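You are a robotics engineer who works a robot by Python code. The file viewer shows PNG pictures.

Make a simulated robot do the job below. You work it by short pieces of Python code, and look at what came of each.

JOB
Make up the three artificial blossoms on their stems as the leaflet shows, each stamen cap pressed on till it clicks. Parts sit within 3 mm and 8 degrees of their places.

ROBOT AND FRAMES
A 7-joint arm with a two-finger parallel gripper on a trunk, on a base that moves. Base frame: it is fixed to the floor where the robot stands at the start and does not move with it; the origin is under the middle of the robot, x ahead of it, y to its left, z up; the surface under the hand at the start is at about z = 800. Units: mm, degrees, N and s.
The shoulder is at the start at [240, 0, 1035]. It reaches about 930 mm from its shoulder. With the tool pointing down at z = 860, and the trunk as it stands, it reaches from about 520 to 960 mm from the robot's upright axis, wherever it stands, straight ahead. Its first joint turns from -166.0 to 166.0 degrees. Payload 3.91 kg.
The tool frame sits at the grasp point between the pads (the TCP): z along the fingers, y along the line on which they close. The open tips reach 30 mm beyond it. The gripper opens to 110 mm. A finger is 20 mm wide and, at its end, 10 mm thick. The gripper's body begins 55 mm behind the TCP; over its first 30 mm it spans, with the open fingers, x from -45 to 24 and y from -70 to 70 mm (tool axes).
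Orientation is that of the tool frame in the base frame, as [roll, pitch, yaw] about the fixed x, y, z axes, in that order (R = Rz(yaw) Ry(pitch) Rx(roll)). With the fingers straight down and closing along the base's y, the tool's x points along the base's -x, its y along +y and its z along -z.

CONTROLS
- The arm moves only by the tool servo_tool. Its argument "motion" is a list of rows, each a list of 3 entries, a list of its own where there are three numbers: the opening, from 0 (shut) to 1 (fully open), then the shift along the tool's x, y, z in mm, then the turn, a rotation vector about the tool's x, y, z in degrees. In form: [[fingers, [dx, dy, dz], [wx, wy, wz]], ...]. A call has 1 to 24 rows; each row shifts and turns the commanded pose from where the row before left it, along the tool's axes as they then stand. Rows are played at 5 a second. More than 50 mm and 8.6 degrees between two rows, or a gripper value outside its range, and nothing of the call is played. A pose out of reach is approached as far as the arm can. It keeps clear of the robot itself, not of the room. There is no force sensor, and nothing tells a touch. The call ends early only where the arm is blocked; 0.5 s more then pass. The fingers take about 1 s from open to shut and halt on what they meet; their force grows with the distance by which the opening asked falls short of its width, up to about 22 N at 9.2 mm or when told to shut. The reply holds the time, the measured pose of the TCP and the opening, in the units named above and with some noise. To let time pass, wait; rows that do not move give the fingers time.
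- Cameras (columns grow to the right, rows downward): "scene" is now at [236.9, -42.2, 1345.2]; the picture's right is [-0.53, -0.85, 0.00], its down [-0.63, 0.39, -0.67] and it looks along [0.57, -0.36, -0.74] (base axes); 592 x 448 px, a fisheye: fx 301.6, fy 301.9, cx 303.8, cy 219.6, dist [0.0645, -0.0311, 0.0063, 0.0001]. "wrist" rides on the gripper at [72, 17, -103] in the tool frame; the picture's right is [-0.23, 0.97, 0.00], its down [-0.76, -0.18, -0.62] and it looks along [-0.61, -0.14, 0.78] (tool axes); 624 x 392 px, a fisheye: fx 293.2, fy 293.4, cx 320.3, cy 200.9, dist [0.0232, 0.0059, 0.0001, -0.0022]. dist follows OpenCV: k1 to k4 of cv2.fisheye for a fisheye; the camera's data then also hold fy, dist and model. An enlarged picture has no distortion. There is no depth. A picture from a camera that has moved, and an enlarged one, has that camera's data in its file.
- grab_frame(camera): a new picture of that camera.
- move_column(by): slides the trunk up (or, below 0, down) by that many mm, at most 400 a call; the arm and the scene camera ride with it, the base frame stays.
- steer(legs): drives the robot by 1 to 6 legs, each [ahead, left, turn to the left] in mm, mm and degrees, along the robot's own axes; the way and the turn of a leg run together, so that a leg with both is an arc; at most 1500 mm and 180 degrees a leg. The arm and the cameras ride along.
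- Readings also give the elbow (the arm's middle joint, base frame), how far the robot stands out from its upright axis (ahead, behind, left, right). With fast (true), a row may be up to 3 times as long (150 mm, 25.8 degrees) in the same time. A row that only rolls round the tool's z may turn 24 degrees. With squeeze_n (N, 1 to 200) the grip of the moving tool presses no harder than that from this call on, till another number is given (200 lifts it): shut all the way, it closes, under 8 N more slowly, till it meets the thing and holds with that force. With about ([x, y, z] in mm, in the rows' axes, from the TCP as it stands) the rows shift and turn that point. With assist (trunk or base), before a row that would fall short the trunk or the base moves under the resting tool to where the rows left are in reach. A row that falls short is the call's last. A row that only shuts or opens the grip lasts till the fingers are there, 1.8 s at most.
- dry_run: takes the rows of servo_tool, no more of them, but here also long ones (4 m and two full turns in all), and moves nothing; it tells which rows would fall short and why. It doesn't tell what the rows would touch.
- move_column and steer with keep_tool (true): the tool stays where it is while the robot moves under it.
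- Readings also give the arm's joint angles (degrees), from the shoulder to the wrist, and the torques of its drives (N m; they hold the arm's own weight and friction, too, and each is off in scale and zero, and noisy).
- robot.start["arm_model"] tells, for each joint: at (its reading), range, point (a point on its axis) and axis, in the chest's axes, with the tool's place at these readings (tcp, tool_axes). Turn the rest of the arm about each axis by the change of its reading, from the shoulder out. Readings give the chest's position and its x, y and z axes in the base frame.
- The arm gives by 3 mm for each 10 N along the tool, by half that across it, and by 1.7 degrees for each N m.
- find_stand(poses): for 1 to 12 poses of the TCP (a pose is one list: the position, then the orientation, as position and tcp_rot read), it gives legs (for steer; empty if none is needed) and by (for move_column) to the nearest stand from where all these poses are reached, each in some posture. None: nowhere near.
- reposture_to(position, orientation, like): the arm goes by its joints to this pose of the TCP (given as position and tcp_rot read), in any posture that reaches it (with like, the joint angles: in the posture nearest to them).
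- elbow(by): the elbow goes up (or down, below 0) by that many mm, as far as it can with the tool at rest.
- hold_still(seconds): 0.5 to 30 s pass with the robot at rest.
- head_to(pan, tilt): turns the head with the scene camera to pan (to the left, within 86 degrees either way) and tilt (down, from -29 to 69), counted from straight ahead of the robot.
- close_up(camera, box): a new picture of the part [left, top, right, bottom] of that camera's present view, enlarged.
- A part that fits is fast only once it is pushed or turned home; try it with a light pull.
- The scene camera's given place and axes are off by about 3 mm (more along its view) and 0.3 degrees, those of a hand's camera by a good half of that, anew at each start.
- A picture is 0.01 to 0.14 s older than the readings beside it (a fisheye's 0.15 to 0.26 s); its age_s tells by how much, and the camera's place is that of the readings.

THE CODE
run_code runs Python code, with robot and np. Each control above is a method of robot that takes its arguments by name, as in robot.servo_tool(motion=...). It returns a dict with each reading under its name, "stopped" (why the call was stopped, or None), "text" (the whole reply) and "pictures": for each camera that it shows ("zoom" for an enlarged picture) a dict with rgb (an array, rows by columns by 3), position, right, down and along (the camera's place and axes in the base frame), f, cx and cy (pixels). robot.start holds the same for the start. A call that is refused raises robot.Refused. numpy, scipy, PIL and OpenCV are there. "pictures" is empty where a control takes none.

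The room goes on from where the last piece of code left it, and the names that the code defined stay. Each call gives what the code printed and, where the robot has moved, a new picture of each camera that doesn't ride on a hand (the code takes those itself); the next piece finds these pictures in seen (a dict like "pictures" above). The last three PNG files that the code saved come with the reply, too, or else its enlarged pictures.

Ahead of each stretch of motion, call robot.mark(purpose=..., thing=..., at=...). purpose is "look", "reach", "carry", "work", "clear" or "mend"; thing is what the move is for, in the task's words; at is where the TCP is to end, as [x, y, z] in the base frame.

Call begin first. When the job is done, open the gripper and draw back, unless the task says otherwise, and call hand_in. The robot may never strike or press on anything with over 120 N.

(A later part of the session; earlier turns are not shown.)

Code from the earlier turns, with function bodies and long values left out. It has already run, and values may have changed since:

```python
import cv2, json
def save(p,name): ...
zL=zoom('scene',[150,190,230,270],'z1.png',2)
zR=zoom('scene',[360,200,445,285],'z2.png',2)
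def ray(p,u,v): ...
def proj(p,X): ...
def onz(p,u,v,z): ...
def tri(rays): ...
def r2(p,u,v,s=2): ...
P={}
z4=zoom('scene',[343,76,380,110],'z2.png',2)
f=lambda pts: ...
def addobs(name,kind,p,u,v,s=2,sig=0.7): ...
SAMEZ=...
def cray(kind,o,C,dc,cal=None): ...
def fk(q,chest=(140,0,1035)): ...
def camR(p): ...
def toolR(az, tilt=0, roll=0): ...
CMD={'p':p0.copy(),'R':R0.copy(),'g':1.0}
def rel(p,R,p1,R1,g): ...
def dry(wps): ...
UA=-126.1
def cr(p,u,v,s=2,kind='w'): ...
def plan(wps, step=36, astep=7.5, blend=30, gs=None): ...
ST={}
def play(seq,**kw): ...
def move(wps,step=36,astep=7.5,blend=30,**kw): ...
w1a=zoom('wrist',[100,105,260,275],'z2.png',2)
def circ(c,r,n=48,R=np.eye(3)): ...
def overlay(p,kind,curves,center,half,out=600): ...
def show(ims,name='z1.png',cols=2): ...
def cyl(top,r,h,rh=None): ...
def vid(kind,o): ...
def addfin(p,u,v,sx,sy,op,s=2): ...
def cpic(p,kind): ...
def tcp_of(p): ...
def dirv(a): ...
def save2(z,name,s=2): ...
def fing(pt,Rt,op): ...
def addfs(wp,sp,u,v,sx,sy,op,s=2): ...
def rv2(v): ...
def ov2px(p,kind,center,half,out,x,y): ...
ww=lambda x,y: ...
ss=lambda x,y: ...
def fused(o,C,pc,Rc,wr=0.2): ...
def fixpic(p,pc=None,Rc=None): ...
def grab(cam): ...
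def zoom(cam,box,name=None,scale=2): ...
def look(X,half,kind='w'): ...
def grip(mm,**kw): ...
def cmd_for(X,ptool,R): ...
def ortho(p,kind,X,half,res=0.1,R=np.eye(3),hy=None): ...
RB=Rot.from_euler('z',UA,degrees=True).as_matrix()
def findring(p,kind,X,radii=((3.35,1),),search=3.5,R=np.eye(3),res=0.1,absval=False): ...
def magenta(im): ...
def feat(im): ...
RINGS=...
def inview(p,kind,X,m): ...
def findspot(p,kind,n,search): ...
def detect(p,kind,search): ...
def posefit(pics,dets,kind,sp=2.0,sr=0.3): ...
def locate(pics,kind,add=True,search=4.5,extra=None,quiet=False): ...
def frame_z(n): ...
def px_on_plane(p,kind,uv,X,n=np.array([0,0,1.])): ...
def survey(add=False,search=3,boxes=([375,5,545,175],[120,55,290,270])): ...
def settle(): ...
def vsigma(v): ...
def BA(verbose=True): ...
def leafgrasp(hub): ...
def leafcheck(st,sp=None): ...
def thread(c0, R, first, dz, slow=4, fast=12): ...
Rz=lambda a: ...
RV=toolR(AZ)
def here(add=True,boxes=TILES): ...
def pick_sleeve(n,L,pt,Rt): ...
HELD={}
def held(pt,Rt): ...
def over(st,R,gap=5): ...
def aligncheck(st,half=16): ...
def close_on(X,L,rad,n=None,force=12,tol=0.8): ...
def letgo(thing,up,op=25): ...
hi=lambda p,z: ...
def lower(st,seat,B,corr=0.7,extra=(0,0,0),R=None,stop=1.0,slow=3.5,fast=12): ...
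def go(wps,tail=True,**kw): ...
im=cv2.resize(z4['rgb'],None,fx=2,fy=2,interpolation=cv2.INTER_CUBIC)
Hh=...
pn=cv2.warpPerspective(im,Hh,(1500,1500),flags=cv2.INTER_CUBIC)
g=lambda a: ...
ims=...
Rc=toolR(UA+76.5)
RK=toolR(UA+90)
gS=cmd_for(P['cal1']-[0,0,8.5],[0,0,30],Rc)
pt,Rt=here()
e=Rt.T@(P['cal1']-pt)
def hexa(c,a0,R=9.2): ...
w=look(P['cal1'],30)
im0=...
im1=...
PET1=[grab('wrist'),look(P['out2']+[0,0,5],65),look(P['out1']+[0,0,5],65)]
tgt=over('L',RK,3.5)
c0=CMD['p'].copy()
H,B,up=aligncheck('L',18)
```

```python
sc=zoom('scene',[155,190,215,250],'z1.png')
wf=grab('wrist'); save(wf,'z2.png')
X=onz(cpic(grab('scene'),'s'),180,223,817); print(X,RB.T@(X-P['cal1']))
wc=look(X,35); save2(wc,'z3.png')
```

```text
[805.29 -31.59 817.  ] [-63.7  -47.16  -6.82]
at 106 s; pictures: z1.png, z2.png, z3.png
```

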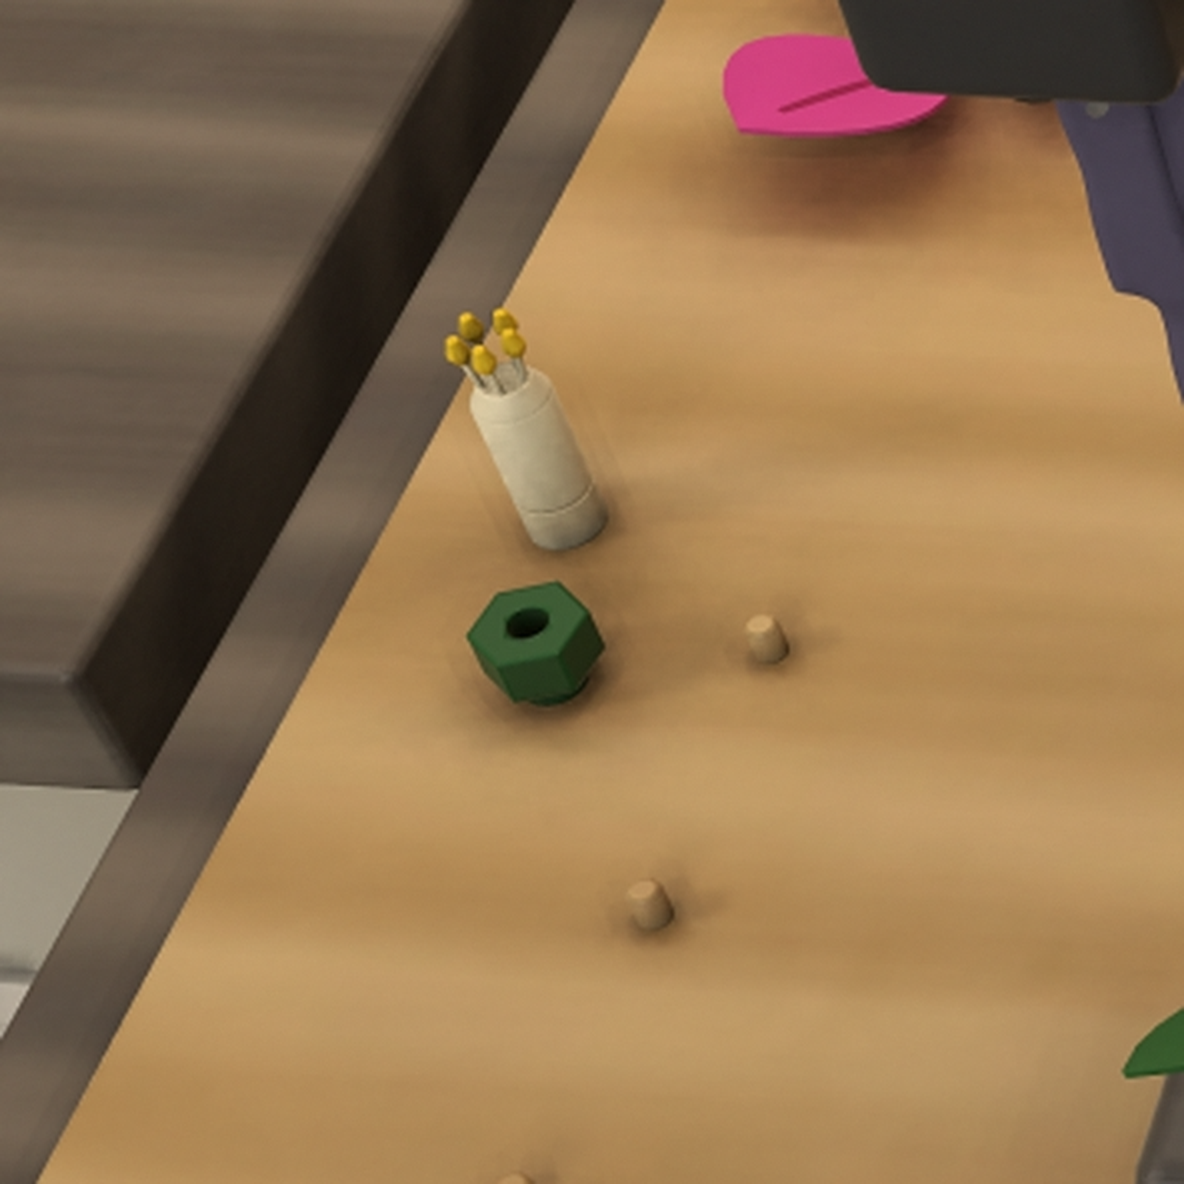

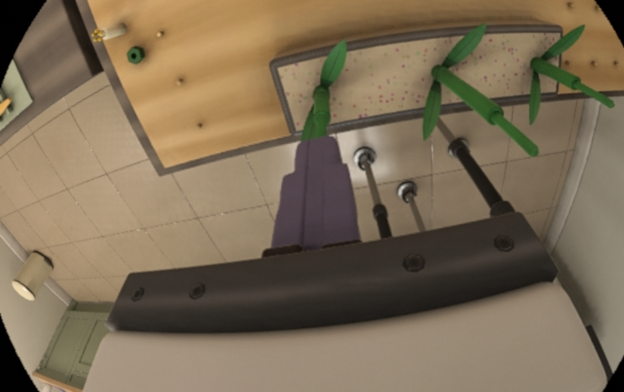

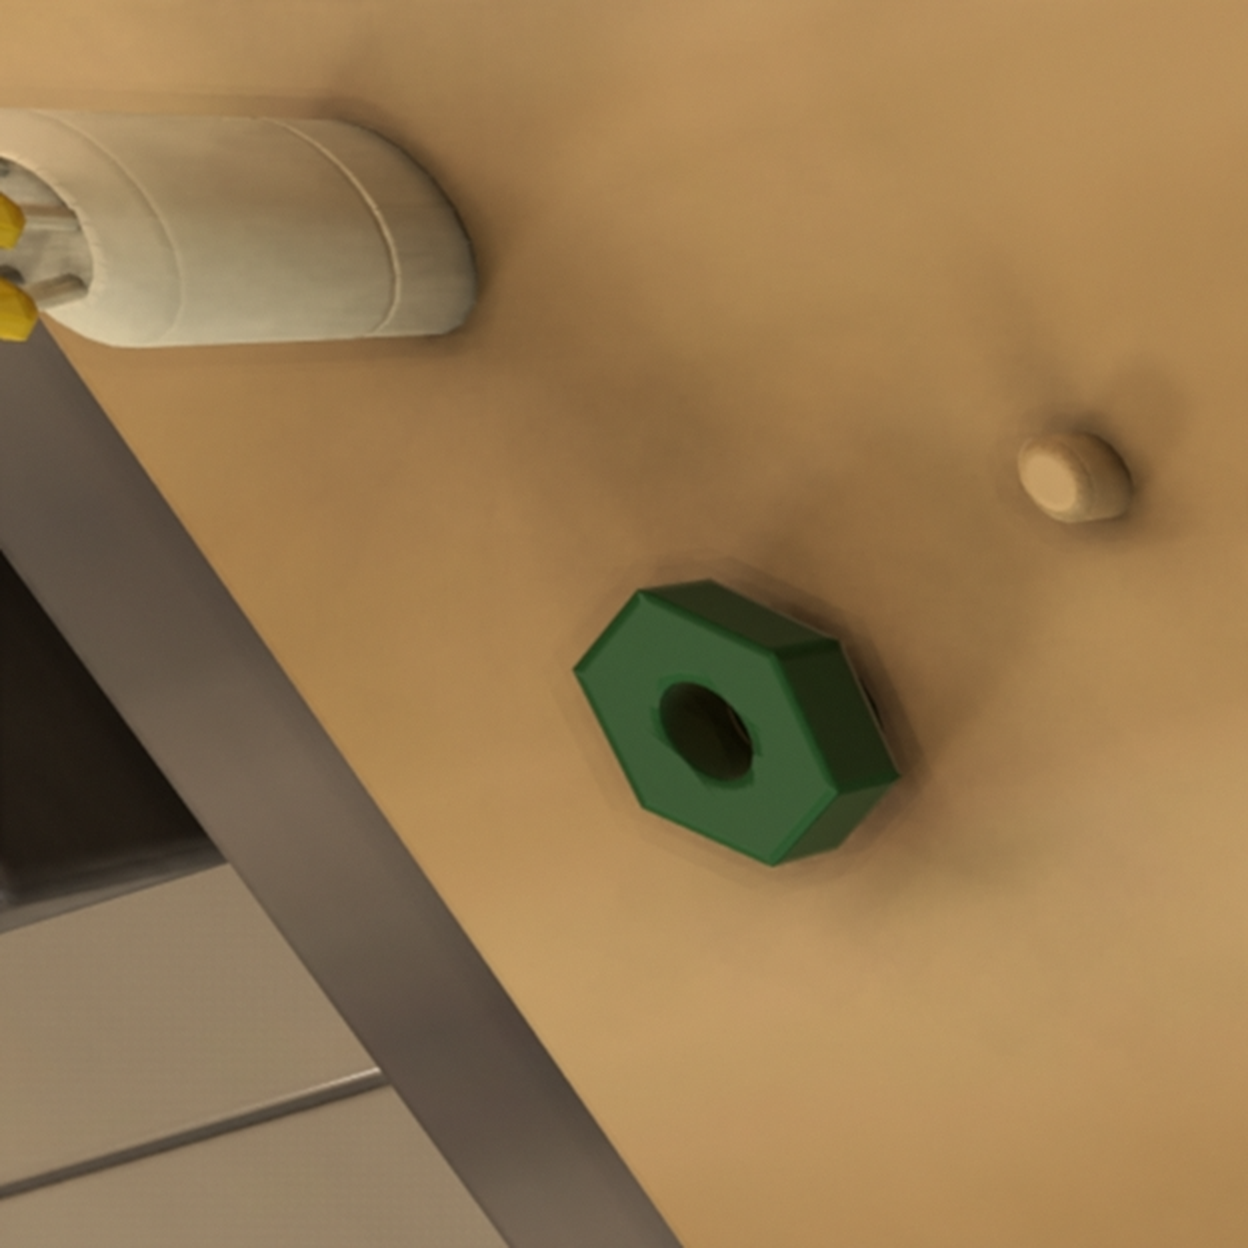

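```python
sv=look(P['stemLb']+[0,0,0],110,'s'); locate([sv],'s',search=1.5,add=False)
Xw=px_on_plane(wc,'w',((706+.5)/2-.5,(731+.5)/2-.5),P['cal1']); Xs=px_on_plane(sc,'s',((527+.5)/2-.5,(623+.5)/2-.5),P['cal1'])
print(Xw,Xs,RB.T@(P['cap1top']-Xw))
angs=[]
for u,v in[(575,668),(641,592),(778,655),(836,793),(773,865),(642,806)]:
    q=RB.T@(px_on_plane(wc,'w',((u+.5)/2-.5,(v+.5)/2-.5),P['cal1'])-Xw); angs.append(np.degrees(np.arctan2(q[1],q[0]))%60)
print(np.round(angs,1)); a1=float(np.mean(angs))
P['cal1b']=Xw; RINGS['cal1b']=None; SAMEZ[1].append('cal1b')
Rc=toolR(UA+a1+60); gS=cmd_for(P['cal1b']-[0,0,8.0],[0,0,30],Rc); c0=CMD['p'].copy()
robot.mark(purpose='mend',thing='calyx that was knocked aside',at=gS.tolist())
r=go([(c0+[0,0,6]+(gS-c0)*[0.15,0.15,0],RK,10),(hi(gS,945),Rc,28),(gS+[0,0,50],Rc,28),(gS+[0,0,18],Rc,28)],step=26,blend=25)
save(grab('wrist'),'z2.png')
def ring_here(n,search=3):
    w=look(P[n],22); X,sc_=findring(w,'w',P[n],search=search); return X,sc_,w
ST['V']=np.zeros(6); pt,Rt=here()
X,sc_,w=ring_here('cal1b'); print(sc_,X-P['cal1b'],'in tool',Rt.T@(X-pt))
s=look(P['cal1b']+[0,0,15],45,'s')
show([overlay(w,'w',[hexa(X,a1),hexa(X-[0,0,9.5],a1)],X,20,700),overlay(s,'s',fing(pt,Rt,r['opening'])+[hexa(X,a1)],X+[0,0,10],40,700)])
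```

```text
located s 12 rms 0.06 max 0.11 [-0.13  0.47 -0.79 -0.08 -0.04  0.01]
[801.47 -32.34 823.82] [801.21 -32.55 823.82] [-10.08  34.44  29.29]
[19.6 19.8 18.8 19.9 21.9 20.6]
t 109.6 rows 16 cmd [801.81 -32.41 863.81] cam-cmd [ 0.52  0.92 -0.74] [-0.   -0.07 -0.17] read-cmd [-0.41 -0.49 -1.11] open 28.1 
   q [-41.2, 93.5, 88.8, 88.8, 86.5, 91.2, -1.5] tq [0.94, 18.06, -8.95, 0.52, 0.1, -0.08, -0.18]
located w 4 rms 0.07 max 0.1 [ 0.41  0.23 -0.23 -0.02  0.01 -0.05]
  true-cmd [ 0.59  0.34 -0.4 ] [-0.02 -0.01 -0.11]
0.8962874610838797 [0.  0.1 0. ] in tool [-0.26  0.59 39.6 ]
at 110 s; pictures: scene, z2.png, z1.png
```

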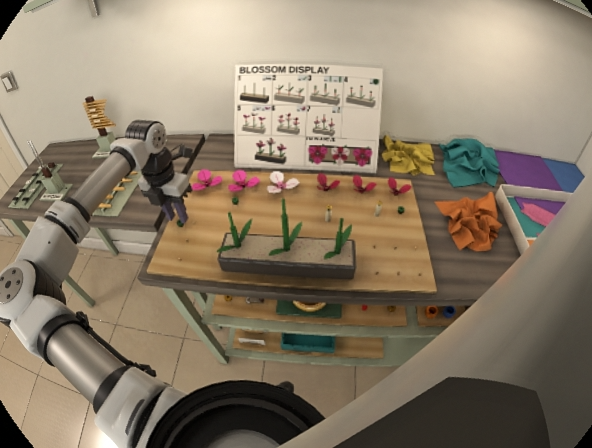

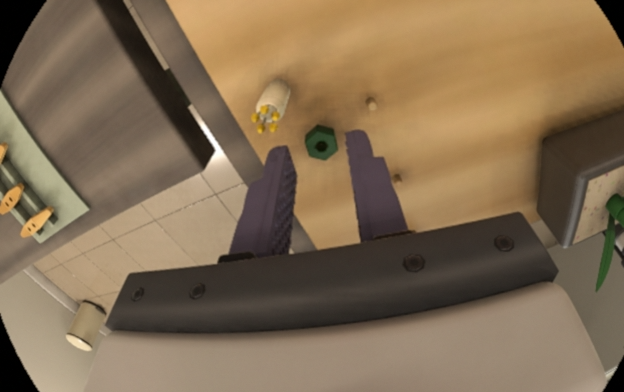

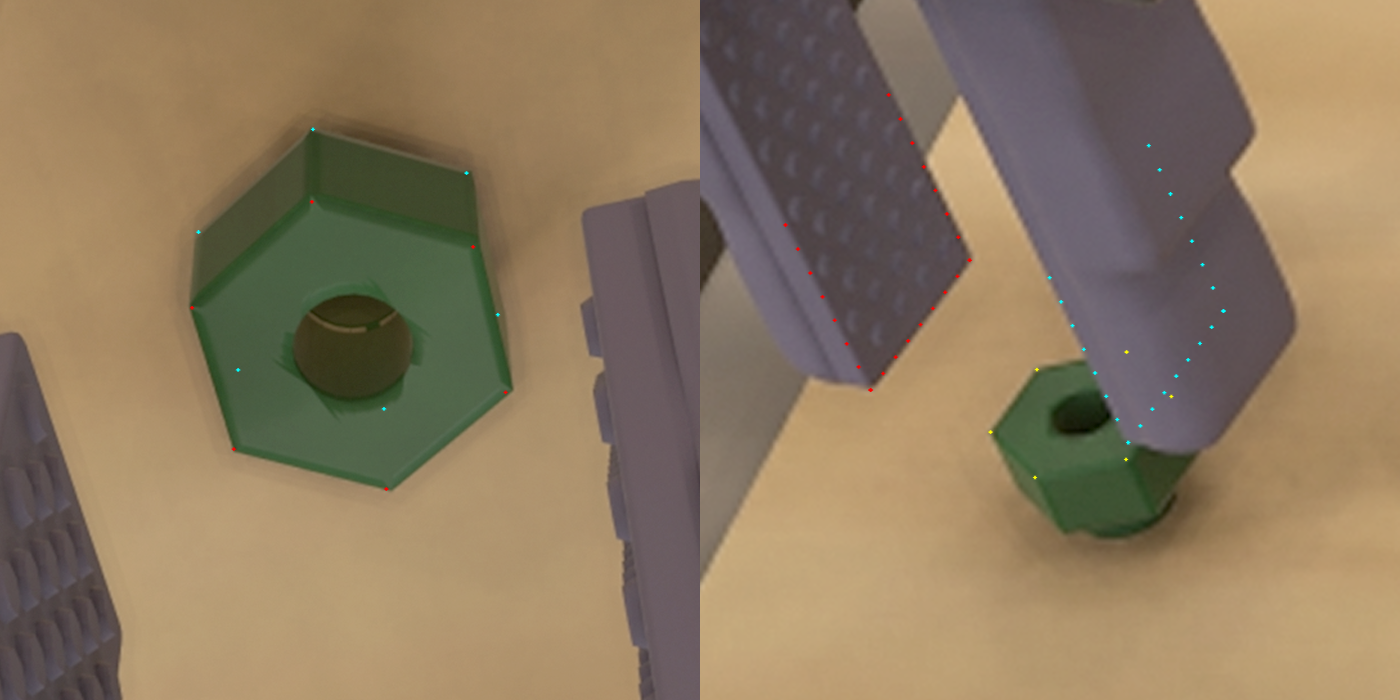

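```python
def slow_down(p,R,v=6):
    c0=CMD['p'].copy(); L=np.linalg.norm(p-c0); n=max(2,int(np.ceil(L/v))+1)
    w=np.minimum(1,np.minimum(np.arange(1,n+1),np.arange(n,0,-1))/2); s=np.cumsum(w)/w.sum()
    play([(c0+(p-c0)*[min(1,2*k),min(1,2*k),k],R,CMD['g']) for k in s]); return settle()
def take(n,depth,L,rad,lo,hi_,force=12):
    R=CMD['R']; p=cmd_for(P[n]-[0,0,depth],[0,0,30],R)-0.5*ST['off']
    slow_down(p,R); pt,Rt=here()
    X,sc_,w=ring_here(n); print('ring',sc_,X-P[n]); assert sc_>0.6
    r=close_on(X,L,rad,n,force); assert lo<r['opening']<hi_,r['opening']
take('cal1b',8.0,14,5.5,13,17)
tgt=over('L',RK,3.5); c0=CMD['p'].copy()
robot.mark(purpose='carry',thing='calyx to the left stem',at=(tgt-[0,0,45]).tolist())
r=go([(c0+[0,0,70],Rc,None),(hi(c0*0.45+tgt*0.55,tgt[2]+16),toolR(UA+87),None),(tgt+[0,0,24],RK,None),(tgt,RK,None)],step=28,blend=30)
H,B,up=aligncheck('L',18)
```

```text
t 111.3 rows 4 cmd [801.51 -32.58 846.01] cam-cmd [-0.33 -1.08  1.17] [ 0.07 -0.03 -0.18] read-cmd [ 0.69 -1.52  0.89] open 28.1 
   q [-41.2, 92.4, 90.1, 89.1, 87.6, 89.9, -1.7] tq [0.51, 17.6, -8.8, 0.23, 0.08, -0.11, -0.15]
located w 3 rms 0.08 max 0.1 [ 0.34 -0.06  0.36 -0.02  0.03 -0.03]
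  true-cmd [ 0.32 -0.29  0.51] [ 0.01  0.02 -0.09]
ring 0.8888561532645683 [0.  0.1 0. ]
top in tool [-0.41 -0.37 22.7 ]
t 112.8 rows 1 cmd [801.51 -32.58 846.01] cam-cmd [-0.35 -1.07  0.78] [ 0.08 -0.02 -0.18] read-cmd [ 0.69 -1.42  0.49] open 18.5 
   q [-41.2, 92.4, 90.1, 89.1, 87.6, 89.9, -1.7] tq [0.48, 18.74, -9.0, -0.12, 0.05, -0.01, -0.11]
Traceback (most recent call last):
  File "code51", line 11, in <module>
    take('cal1b',8.0,14,5.5,13,17)
    ~~~~^^^^^^^^^^^^^^^^^^^^^^^^^^
  File "code51", line 10, in take
    r=close_on(X,L,rad,n,force); assert lo<r['opening']<hi_,r['opening']
                                        ^^^^^^^^^^^^^^^^^^^
AssertionError: 18.5
at 113 s; pictures: scene, 448_zoom.png, 449_zoom.png, 451_zoom.png
```

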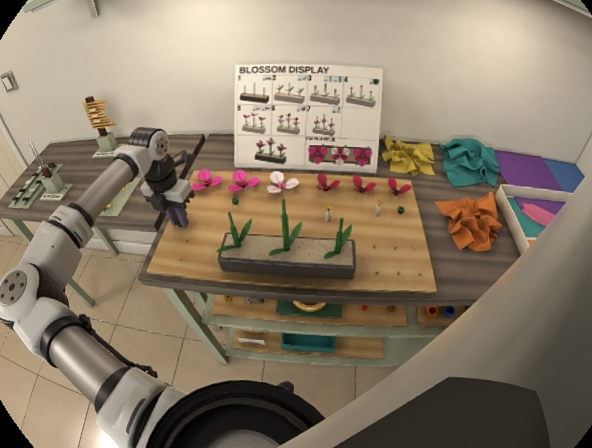

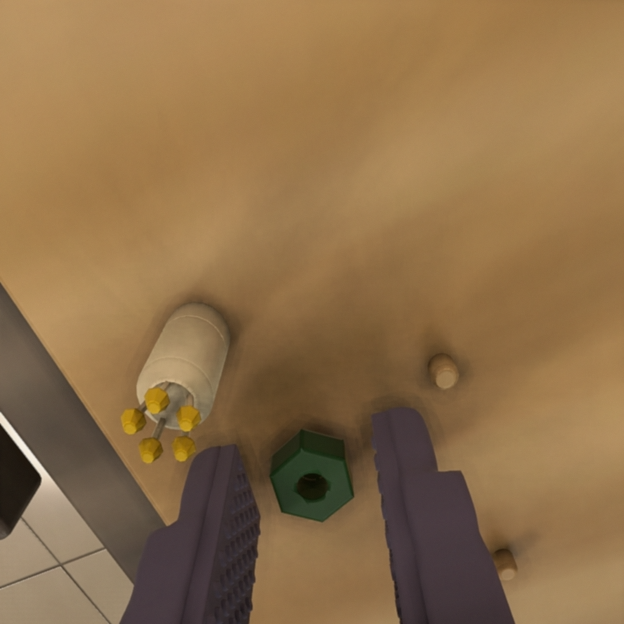

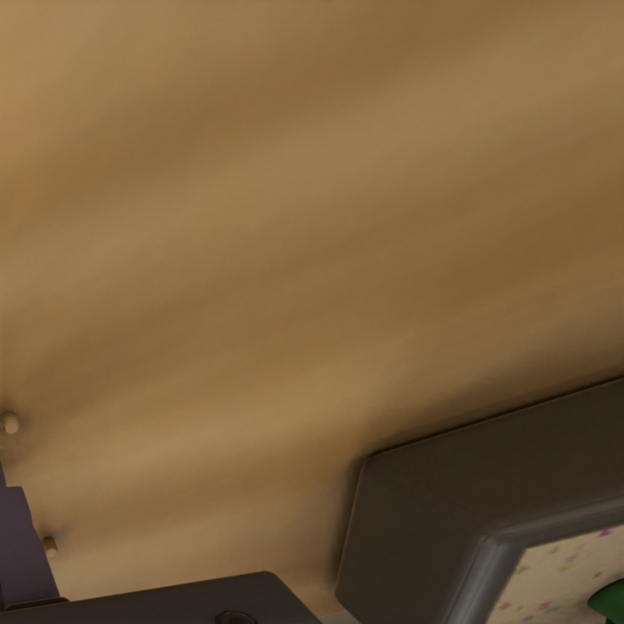

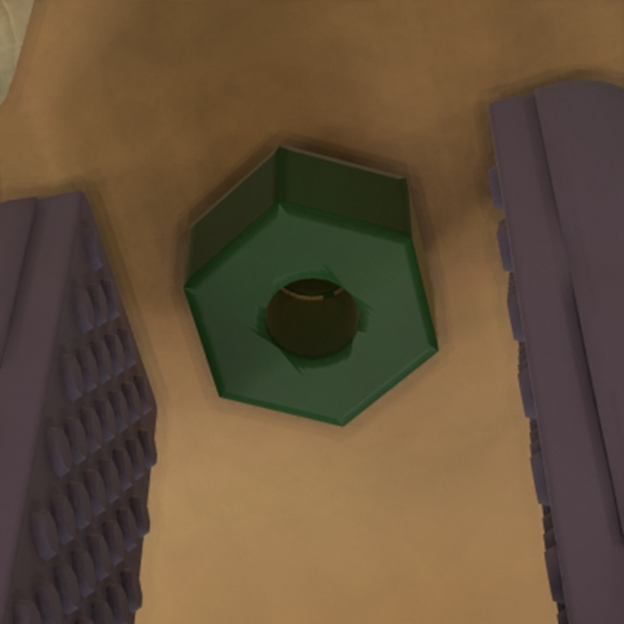

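```python
r=settle(); pt,Rt=here(add=False); H,B,up=held(pt,Rt)
w=look(H,22); s=look(H,30,'s')
show([overlay(w,'w',[hexa(H,a1),hexa(H-[0,0,9.5],a1),circ(H,3.35,24)],H,16,800),overlay(s,'s',[hexa(H,a1),circ(B,5.5)],H,20,800)])
```

```text
located w 1 rms 0.0 max 0.0 [-0.09 -0.01  0.21 -0.    0.02  0.  ]
  true-cmd [-0.13 -0.25  0.37] [ 0.02  0.01 -0.06]
at 113 s; pictures: scene, z1.png
```

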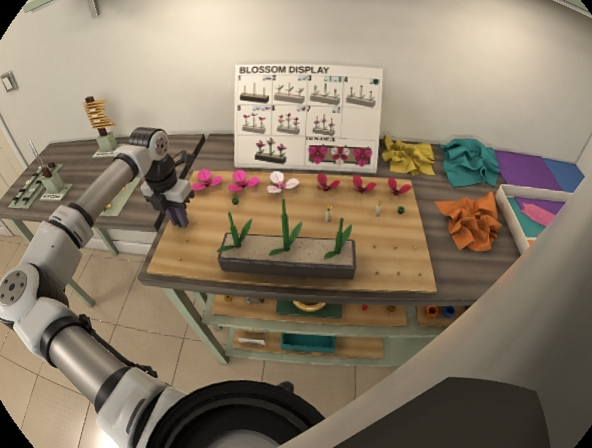

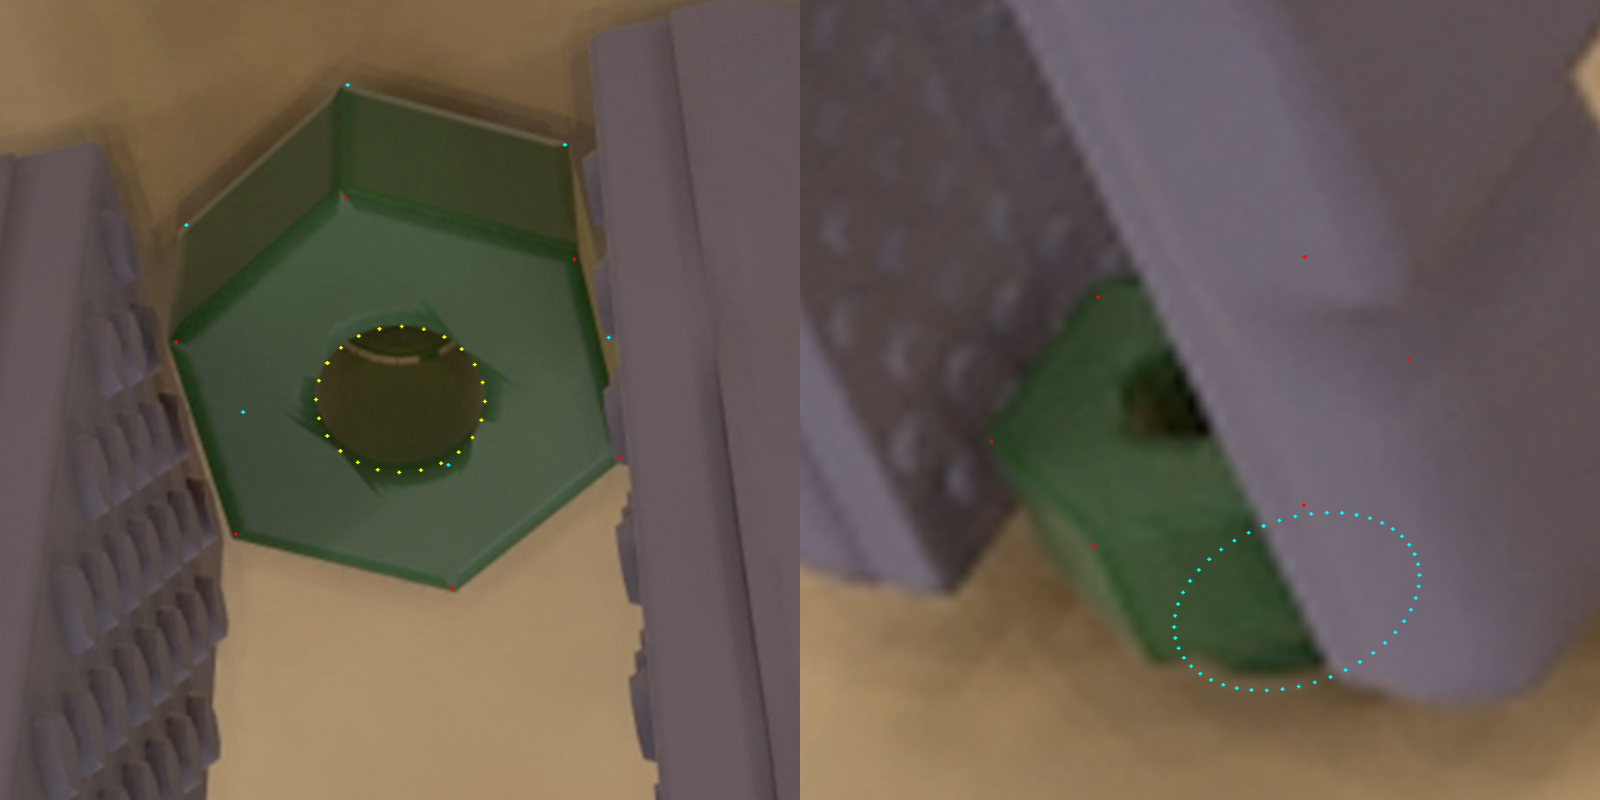

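```python
HELD['L']=13.5
tgt=over('L',RK,3.5); c0=CMD['p'].copy()
robot.mark(purpose='carry',thing='calyx to the left stem',at=(tgt-[0,0,45]).tolist())
r=go([(c0+[0,0,70],Rc,None),(hi(c0*0.45+tgt*0.55,tgt[2]+16),toolR(UA+87),None),(tgt+[0,0,24],RK,None),(tgt,RK,None)],step=28,blend=30)
H,B,up=aligncheck('L',18)
```

```text
t 116.7 rows 16 cmd [ 628.57 -124.37  998.9 ] cam-cmd [-0.86  0.59  0.74] [-0.16 -0.02 -0.29] read-cmd [0.03 0.97 0.1 ] open 18.5 
   q [-44.1, 106.3, 73.5, 116.3, 67.9, 96.6, -39.6] tq [-0.06, 12.76, -8.01, -2.45, 0.12, -0.09, -0.13]
located w 29 rms 0.1 max 0.2 [-0.24  1.05  0.52 -0.11 -0.07 -0.02]
  true-cmd [-0.15  1.05  0.5 ] [-0.17 -0.08 -0.12]
bottom - tip [-0.09  0.94  4.  ] tilt [-0.1   0.17]
at 117 s; pictures: scene, z1.png
```

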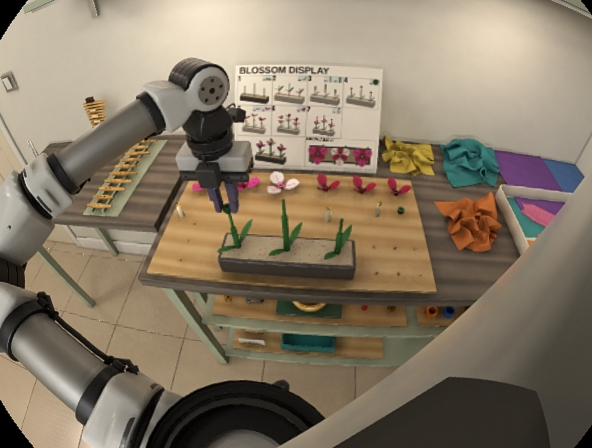

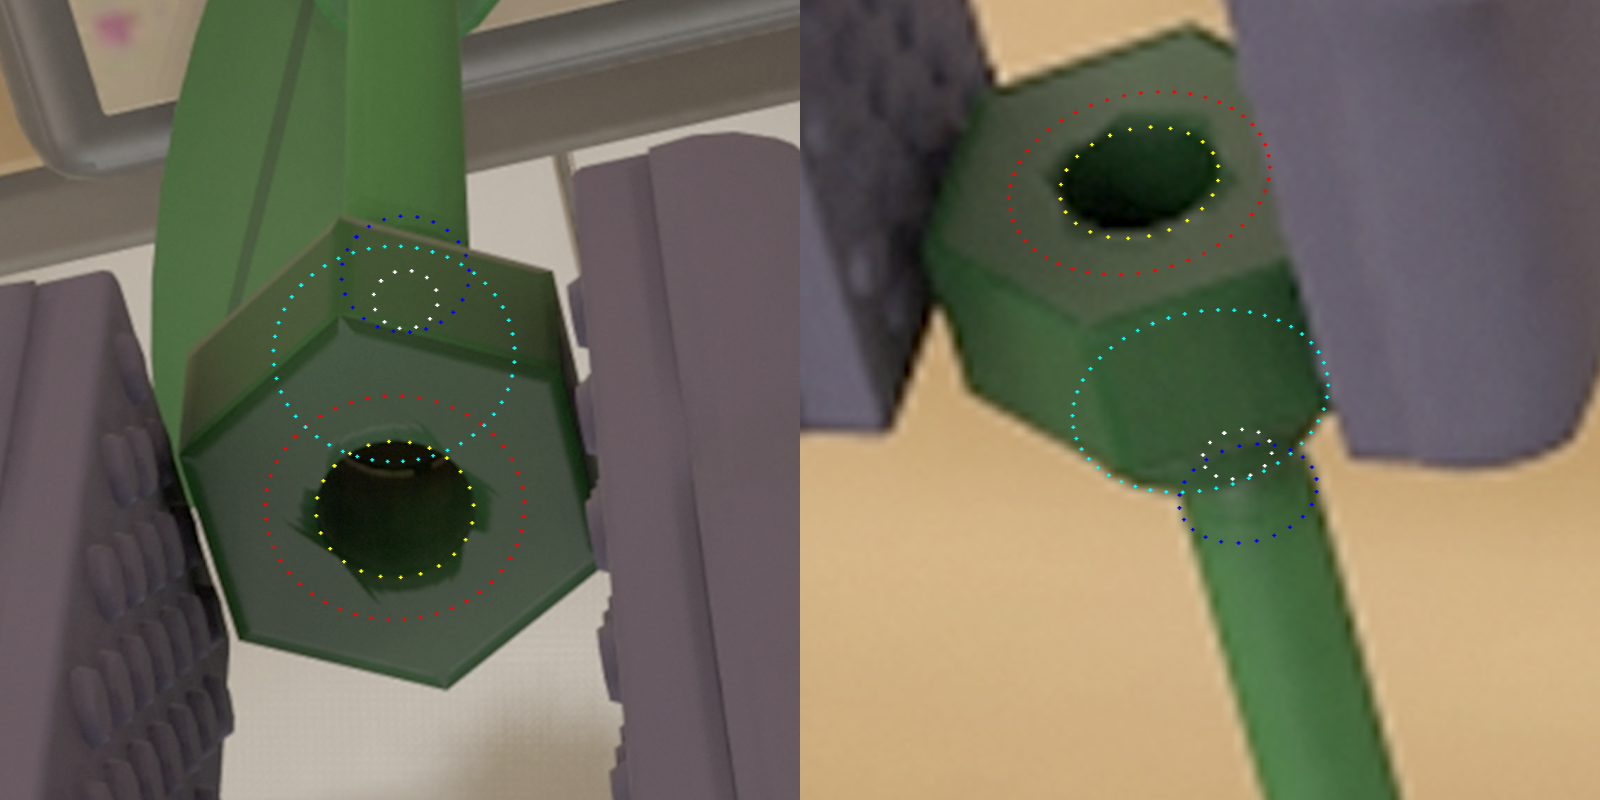

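```python
H,B,up=lower('L',57,B,0.7,stop=0.3,fast=9)
```

```text
t 119.7 rows 11 cmd [ 628.63 -125.03  953.05] cam-cmd [-0.21  0.73  0.13] [-0.11 -0.16 -0.15] read-cmd [-0.13  0.13 -0.85] open 18.5 
   q [-44.0, 103.0, 78.0, 119.1, 72.8, 93.5, -40.8] tq [0.74, 13.11, -7.48, -1.75, 0.01, -0.1, -0.16]
located w 23 rms 0.06 max 0.11 [ 0.14  0.41  0.64 -0.12  0.   -0.07]
  true-cmd [0.21 0.37 0.53] [-0.15 -0.05 -0.13]
bottom - seat [ 0.31 -0.38  0.34]
at 120 s; pictures: scene, z1.png
```

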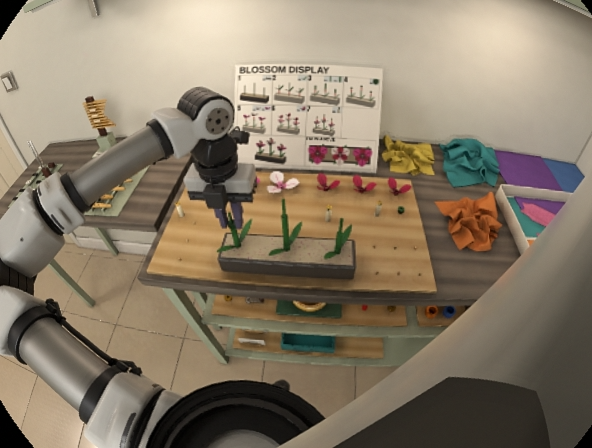

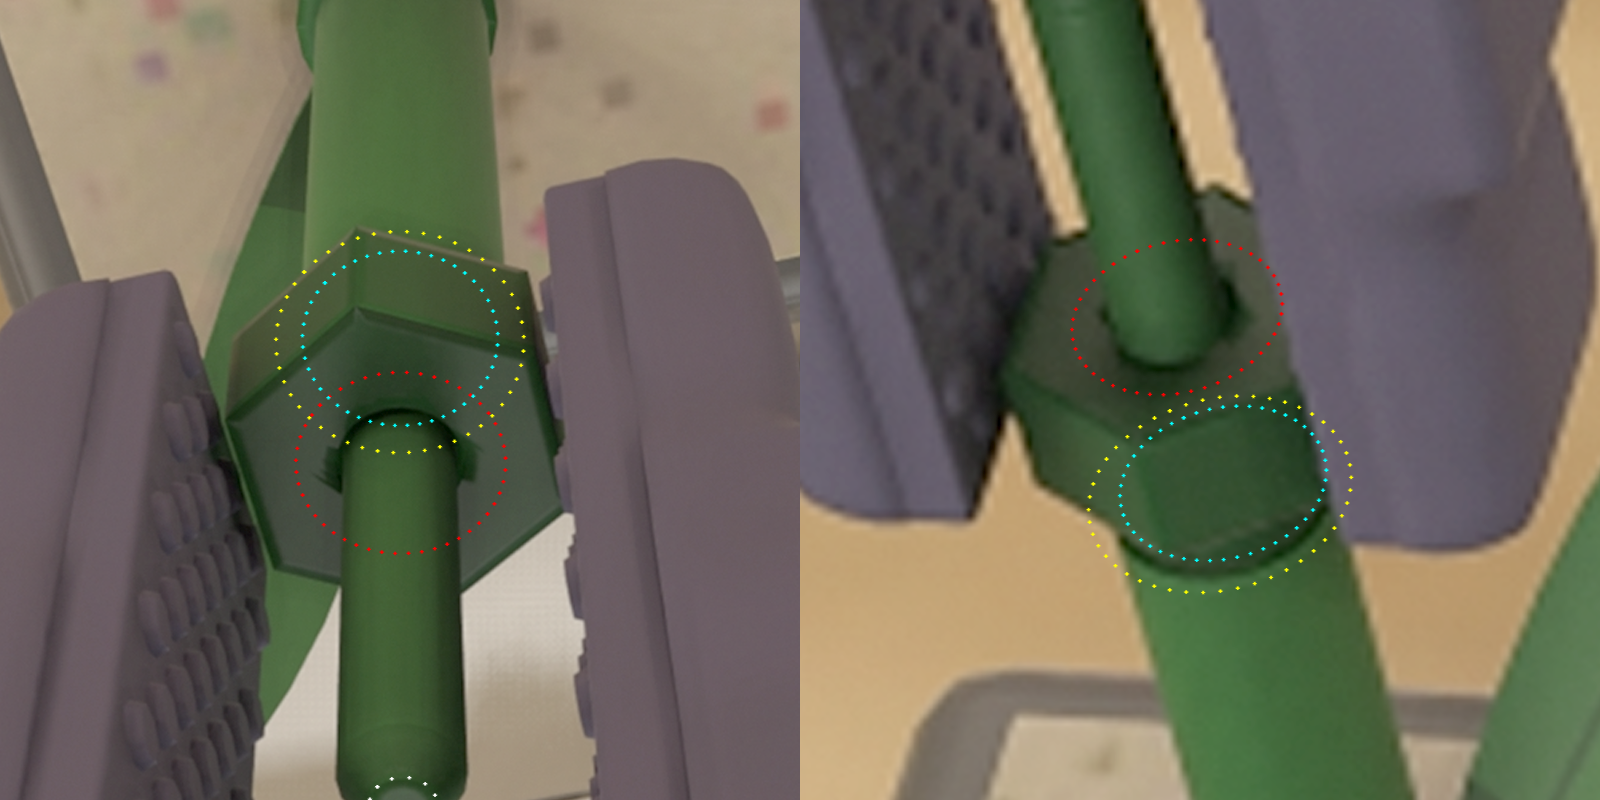

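```python
letgo('calyx on the left stem',50,31)
Rc=toolR(UA+114.2); gS=cmd_for(P['cal2']-[0,0,8.0],[0,0,30],Rc); c0=CMD['p'].copy()
robot.mark(purpose='reach',thing='calyx',at=gS.tolist())
r=go([(hi(c0,1016),RK,None),(hi(c0*0.2+gS*0.8,965),toolR(UA+110),None),(gS+[0,0,65],Rc,None),(gS+[0,0,22],Rc,None)],step=28,blend=25)
save(grab('wrist'),'z2.png')
ST['V']=np.zeros(6); pt,Rt=here()
X,sc_,w=ring_here('cal2'); print(sc_,X-P['cal2'],'in tool',Rt.T@(X-pt))
wp2=look(P['out2']+[0,0,3],60); save2(wp2,'z3.png')
sp2=look(P['outW']+[0,0,3],60,'s')
s=look(P['stemLb']+[0,0,60],50,'s')
show([overlay(w,'w',[hexa(X,54.2),hexa(X-[0,0,9.5],54.2)],X,20,700),overlay(s,'s',[hexa(P['stemLb']+[0,0,70.5],30)],P['stemLb']+[0,0,60],40,700)])
```

```text
t 120.9 rows 1 cmd [ 628.63 -125.03  953.05] cam-cmd [ 1.43  0.21 -0.8 ] [-0.16 -0.13 -0.24] read-cmd [ 0.67  1.13 -0.15] open 31.2 
   q [-44.0, 103.0, 78.1, 119.2, 72.9, 93.5, -40.8] tq [0.26, 12.91, -8.36, -1.84, 0.05, -0.04, -0.17]
t 124.4 rows 16 cmd [ 799.25 -182.62  867.84] cam-cmd [ 1.79 -0.46  0.08] [ 0.12 -0.05 -0.17] read-cmd [ 1.55  0.02 -0.94] open 31.2 
   q [-22.7, 98.3, 94.1, 81.7, 81.3, 87.2, -46.4] tq [0.67, 18.91, -8.76, -0.73, 0.05, -0.08, -0.19]
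located w 5 rms 0.1 max 0.13 [ 0.58  0.1   0.49  0.06 -0.34 -0.03]
  true-cmd [1.61 0.15 0.16] [ 0.1  -0.36 -0.09]
0.9809336066588007 [-0.2  0.1  0. ] in tool [-2.01  0.55 44.15]
at 125 s; pictures: scene, z2.png, z3.png, z1.png
```

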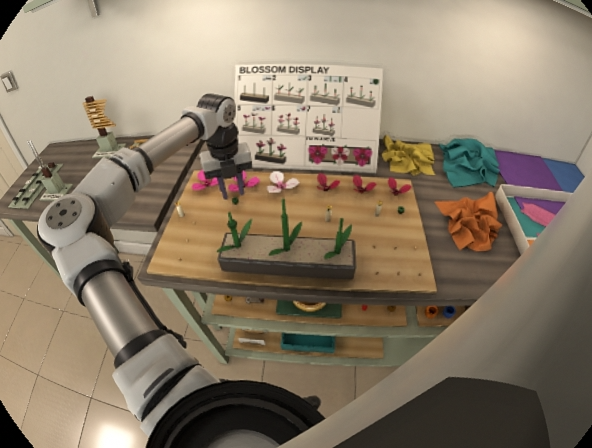

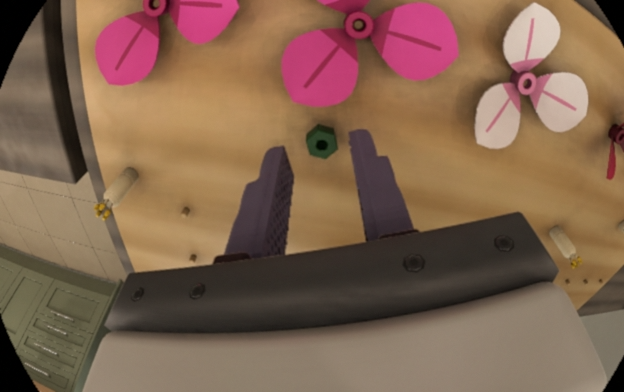

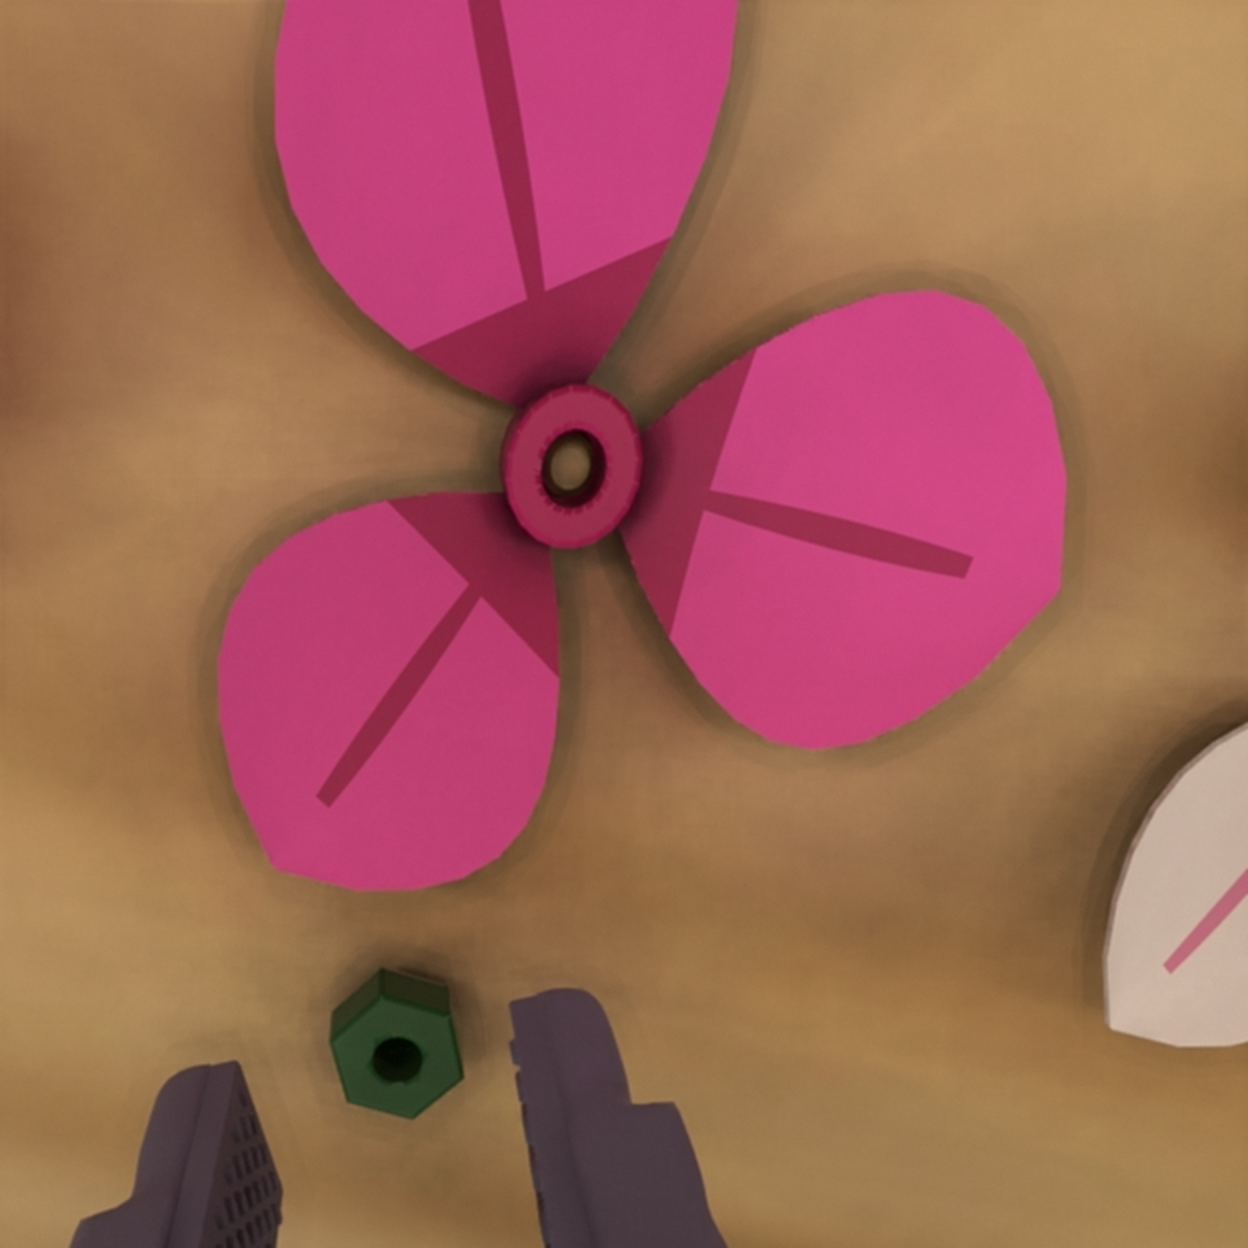

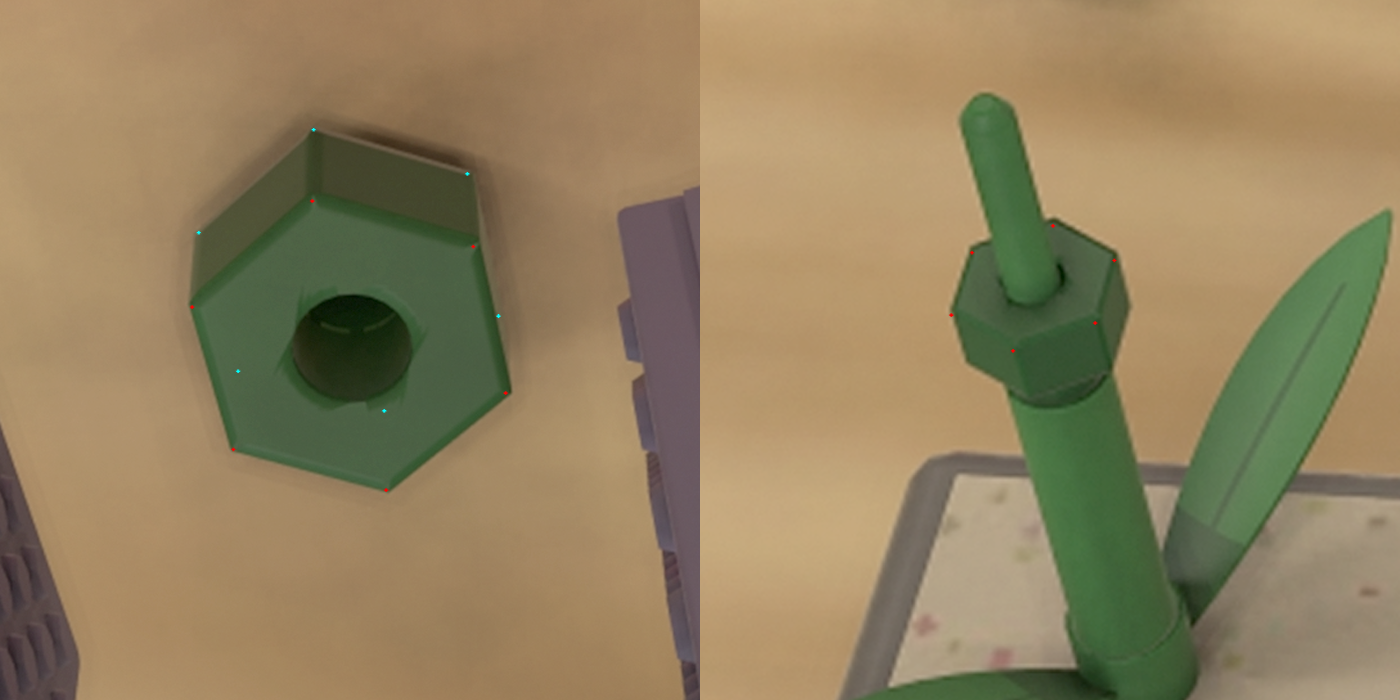

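```python
wpW=look(P['outW']+[0,0,3],60); wp1=look(P['out1']+[0,0,3],60)
take('cal2',8.0,14,5.5,17,20)
tgt=over('M',RK,3.5); c0=CMD['p'].copy()
robot.mark(purpose='carry',thing='calyx to the middle stem',at=(tgt-[0,0,45]).tolist())
r=go([(c0+[0,0,70],Rc,None),(hi(c0*0.4+tgt*0.6,tgt[2]+16),toolR(UA+96),None),(tgt+[0,0,24],RK,None),(tgt,RK,None)],step=30,blend=32)
H,B,up=aligncheck('M',18)
```

```text
t 126.1 rows 5 cmd [ 798.44 -182.7   845.76] cam-cmd [ 0.95 -0.75  0.55] [ 0.09 -0.13 -0.18] read-cmd [ 0.76  1.4  -0.56] open 31.2 
   q [-22.9, 95.8, 94.5, 82.3, 83.7, 86.3, -46.9] tq [0.39, 19.11, -8.66, -0.75, 0.09, -0.09, -0.22]
located w 5 rms 0.1 max 0.12 [ 0.27  0.35  0.47  0.03 -0.39 -0.02]
  true-cmd [1.21 0.32 0.18] [ 0.06 -0.43 -0.08]
ring 0.9773311635125663 [-0.1  0.1  0. ]
top in tool [-0.63  0.31 22.09]
t 127.8 rows 1 cmd [ 798.44 -182.7   845.76] cam-cmd [ 0.85 -0.68  0.74] [ 0.08 -0.14 -0.16] read-cmd [ 0.66  1.5  -0.36] open 17.7 
   q [-22.9, 95.8, 94.5, 82.3, 83.7, 86.3, -47.0] tq [0.4, 19.12, -8.91, -0.7, 0.07, -0.01, -0.12]
t 131.6 rows 17 cmd [ 568.75 -206.86 1039.12] cam-cmd [-0.29  0.73  1.13] [ 0.07 -0.03 -0.2 ] read-cmd [0.05 1.06 0.58] open 17.7 
   q [-32.2, 111.8, 69.2, 116.0, 61.1, 97.6, -53.7] tq [0.53, 12.7, -7.73, -3.31, 0.03, 0.02, -0.13]
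located w 44 rms 0.12 max 0.27 [-0.33  0.19  0.29 -0.03  0.03  0.04]
  true-cmd [-0.37  0.26  0.52] [ 0.    0.02 -0.03]
bottom - tip [-0.49  0.29  4.02] tilt [ 0.44 -0.12]
at 132 s; pictures: scene, z1.png
```

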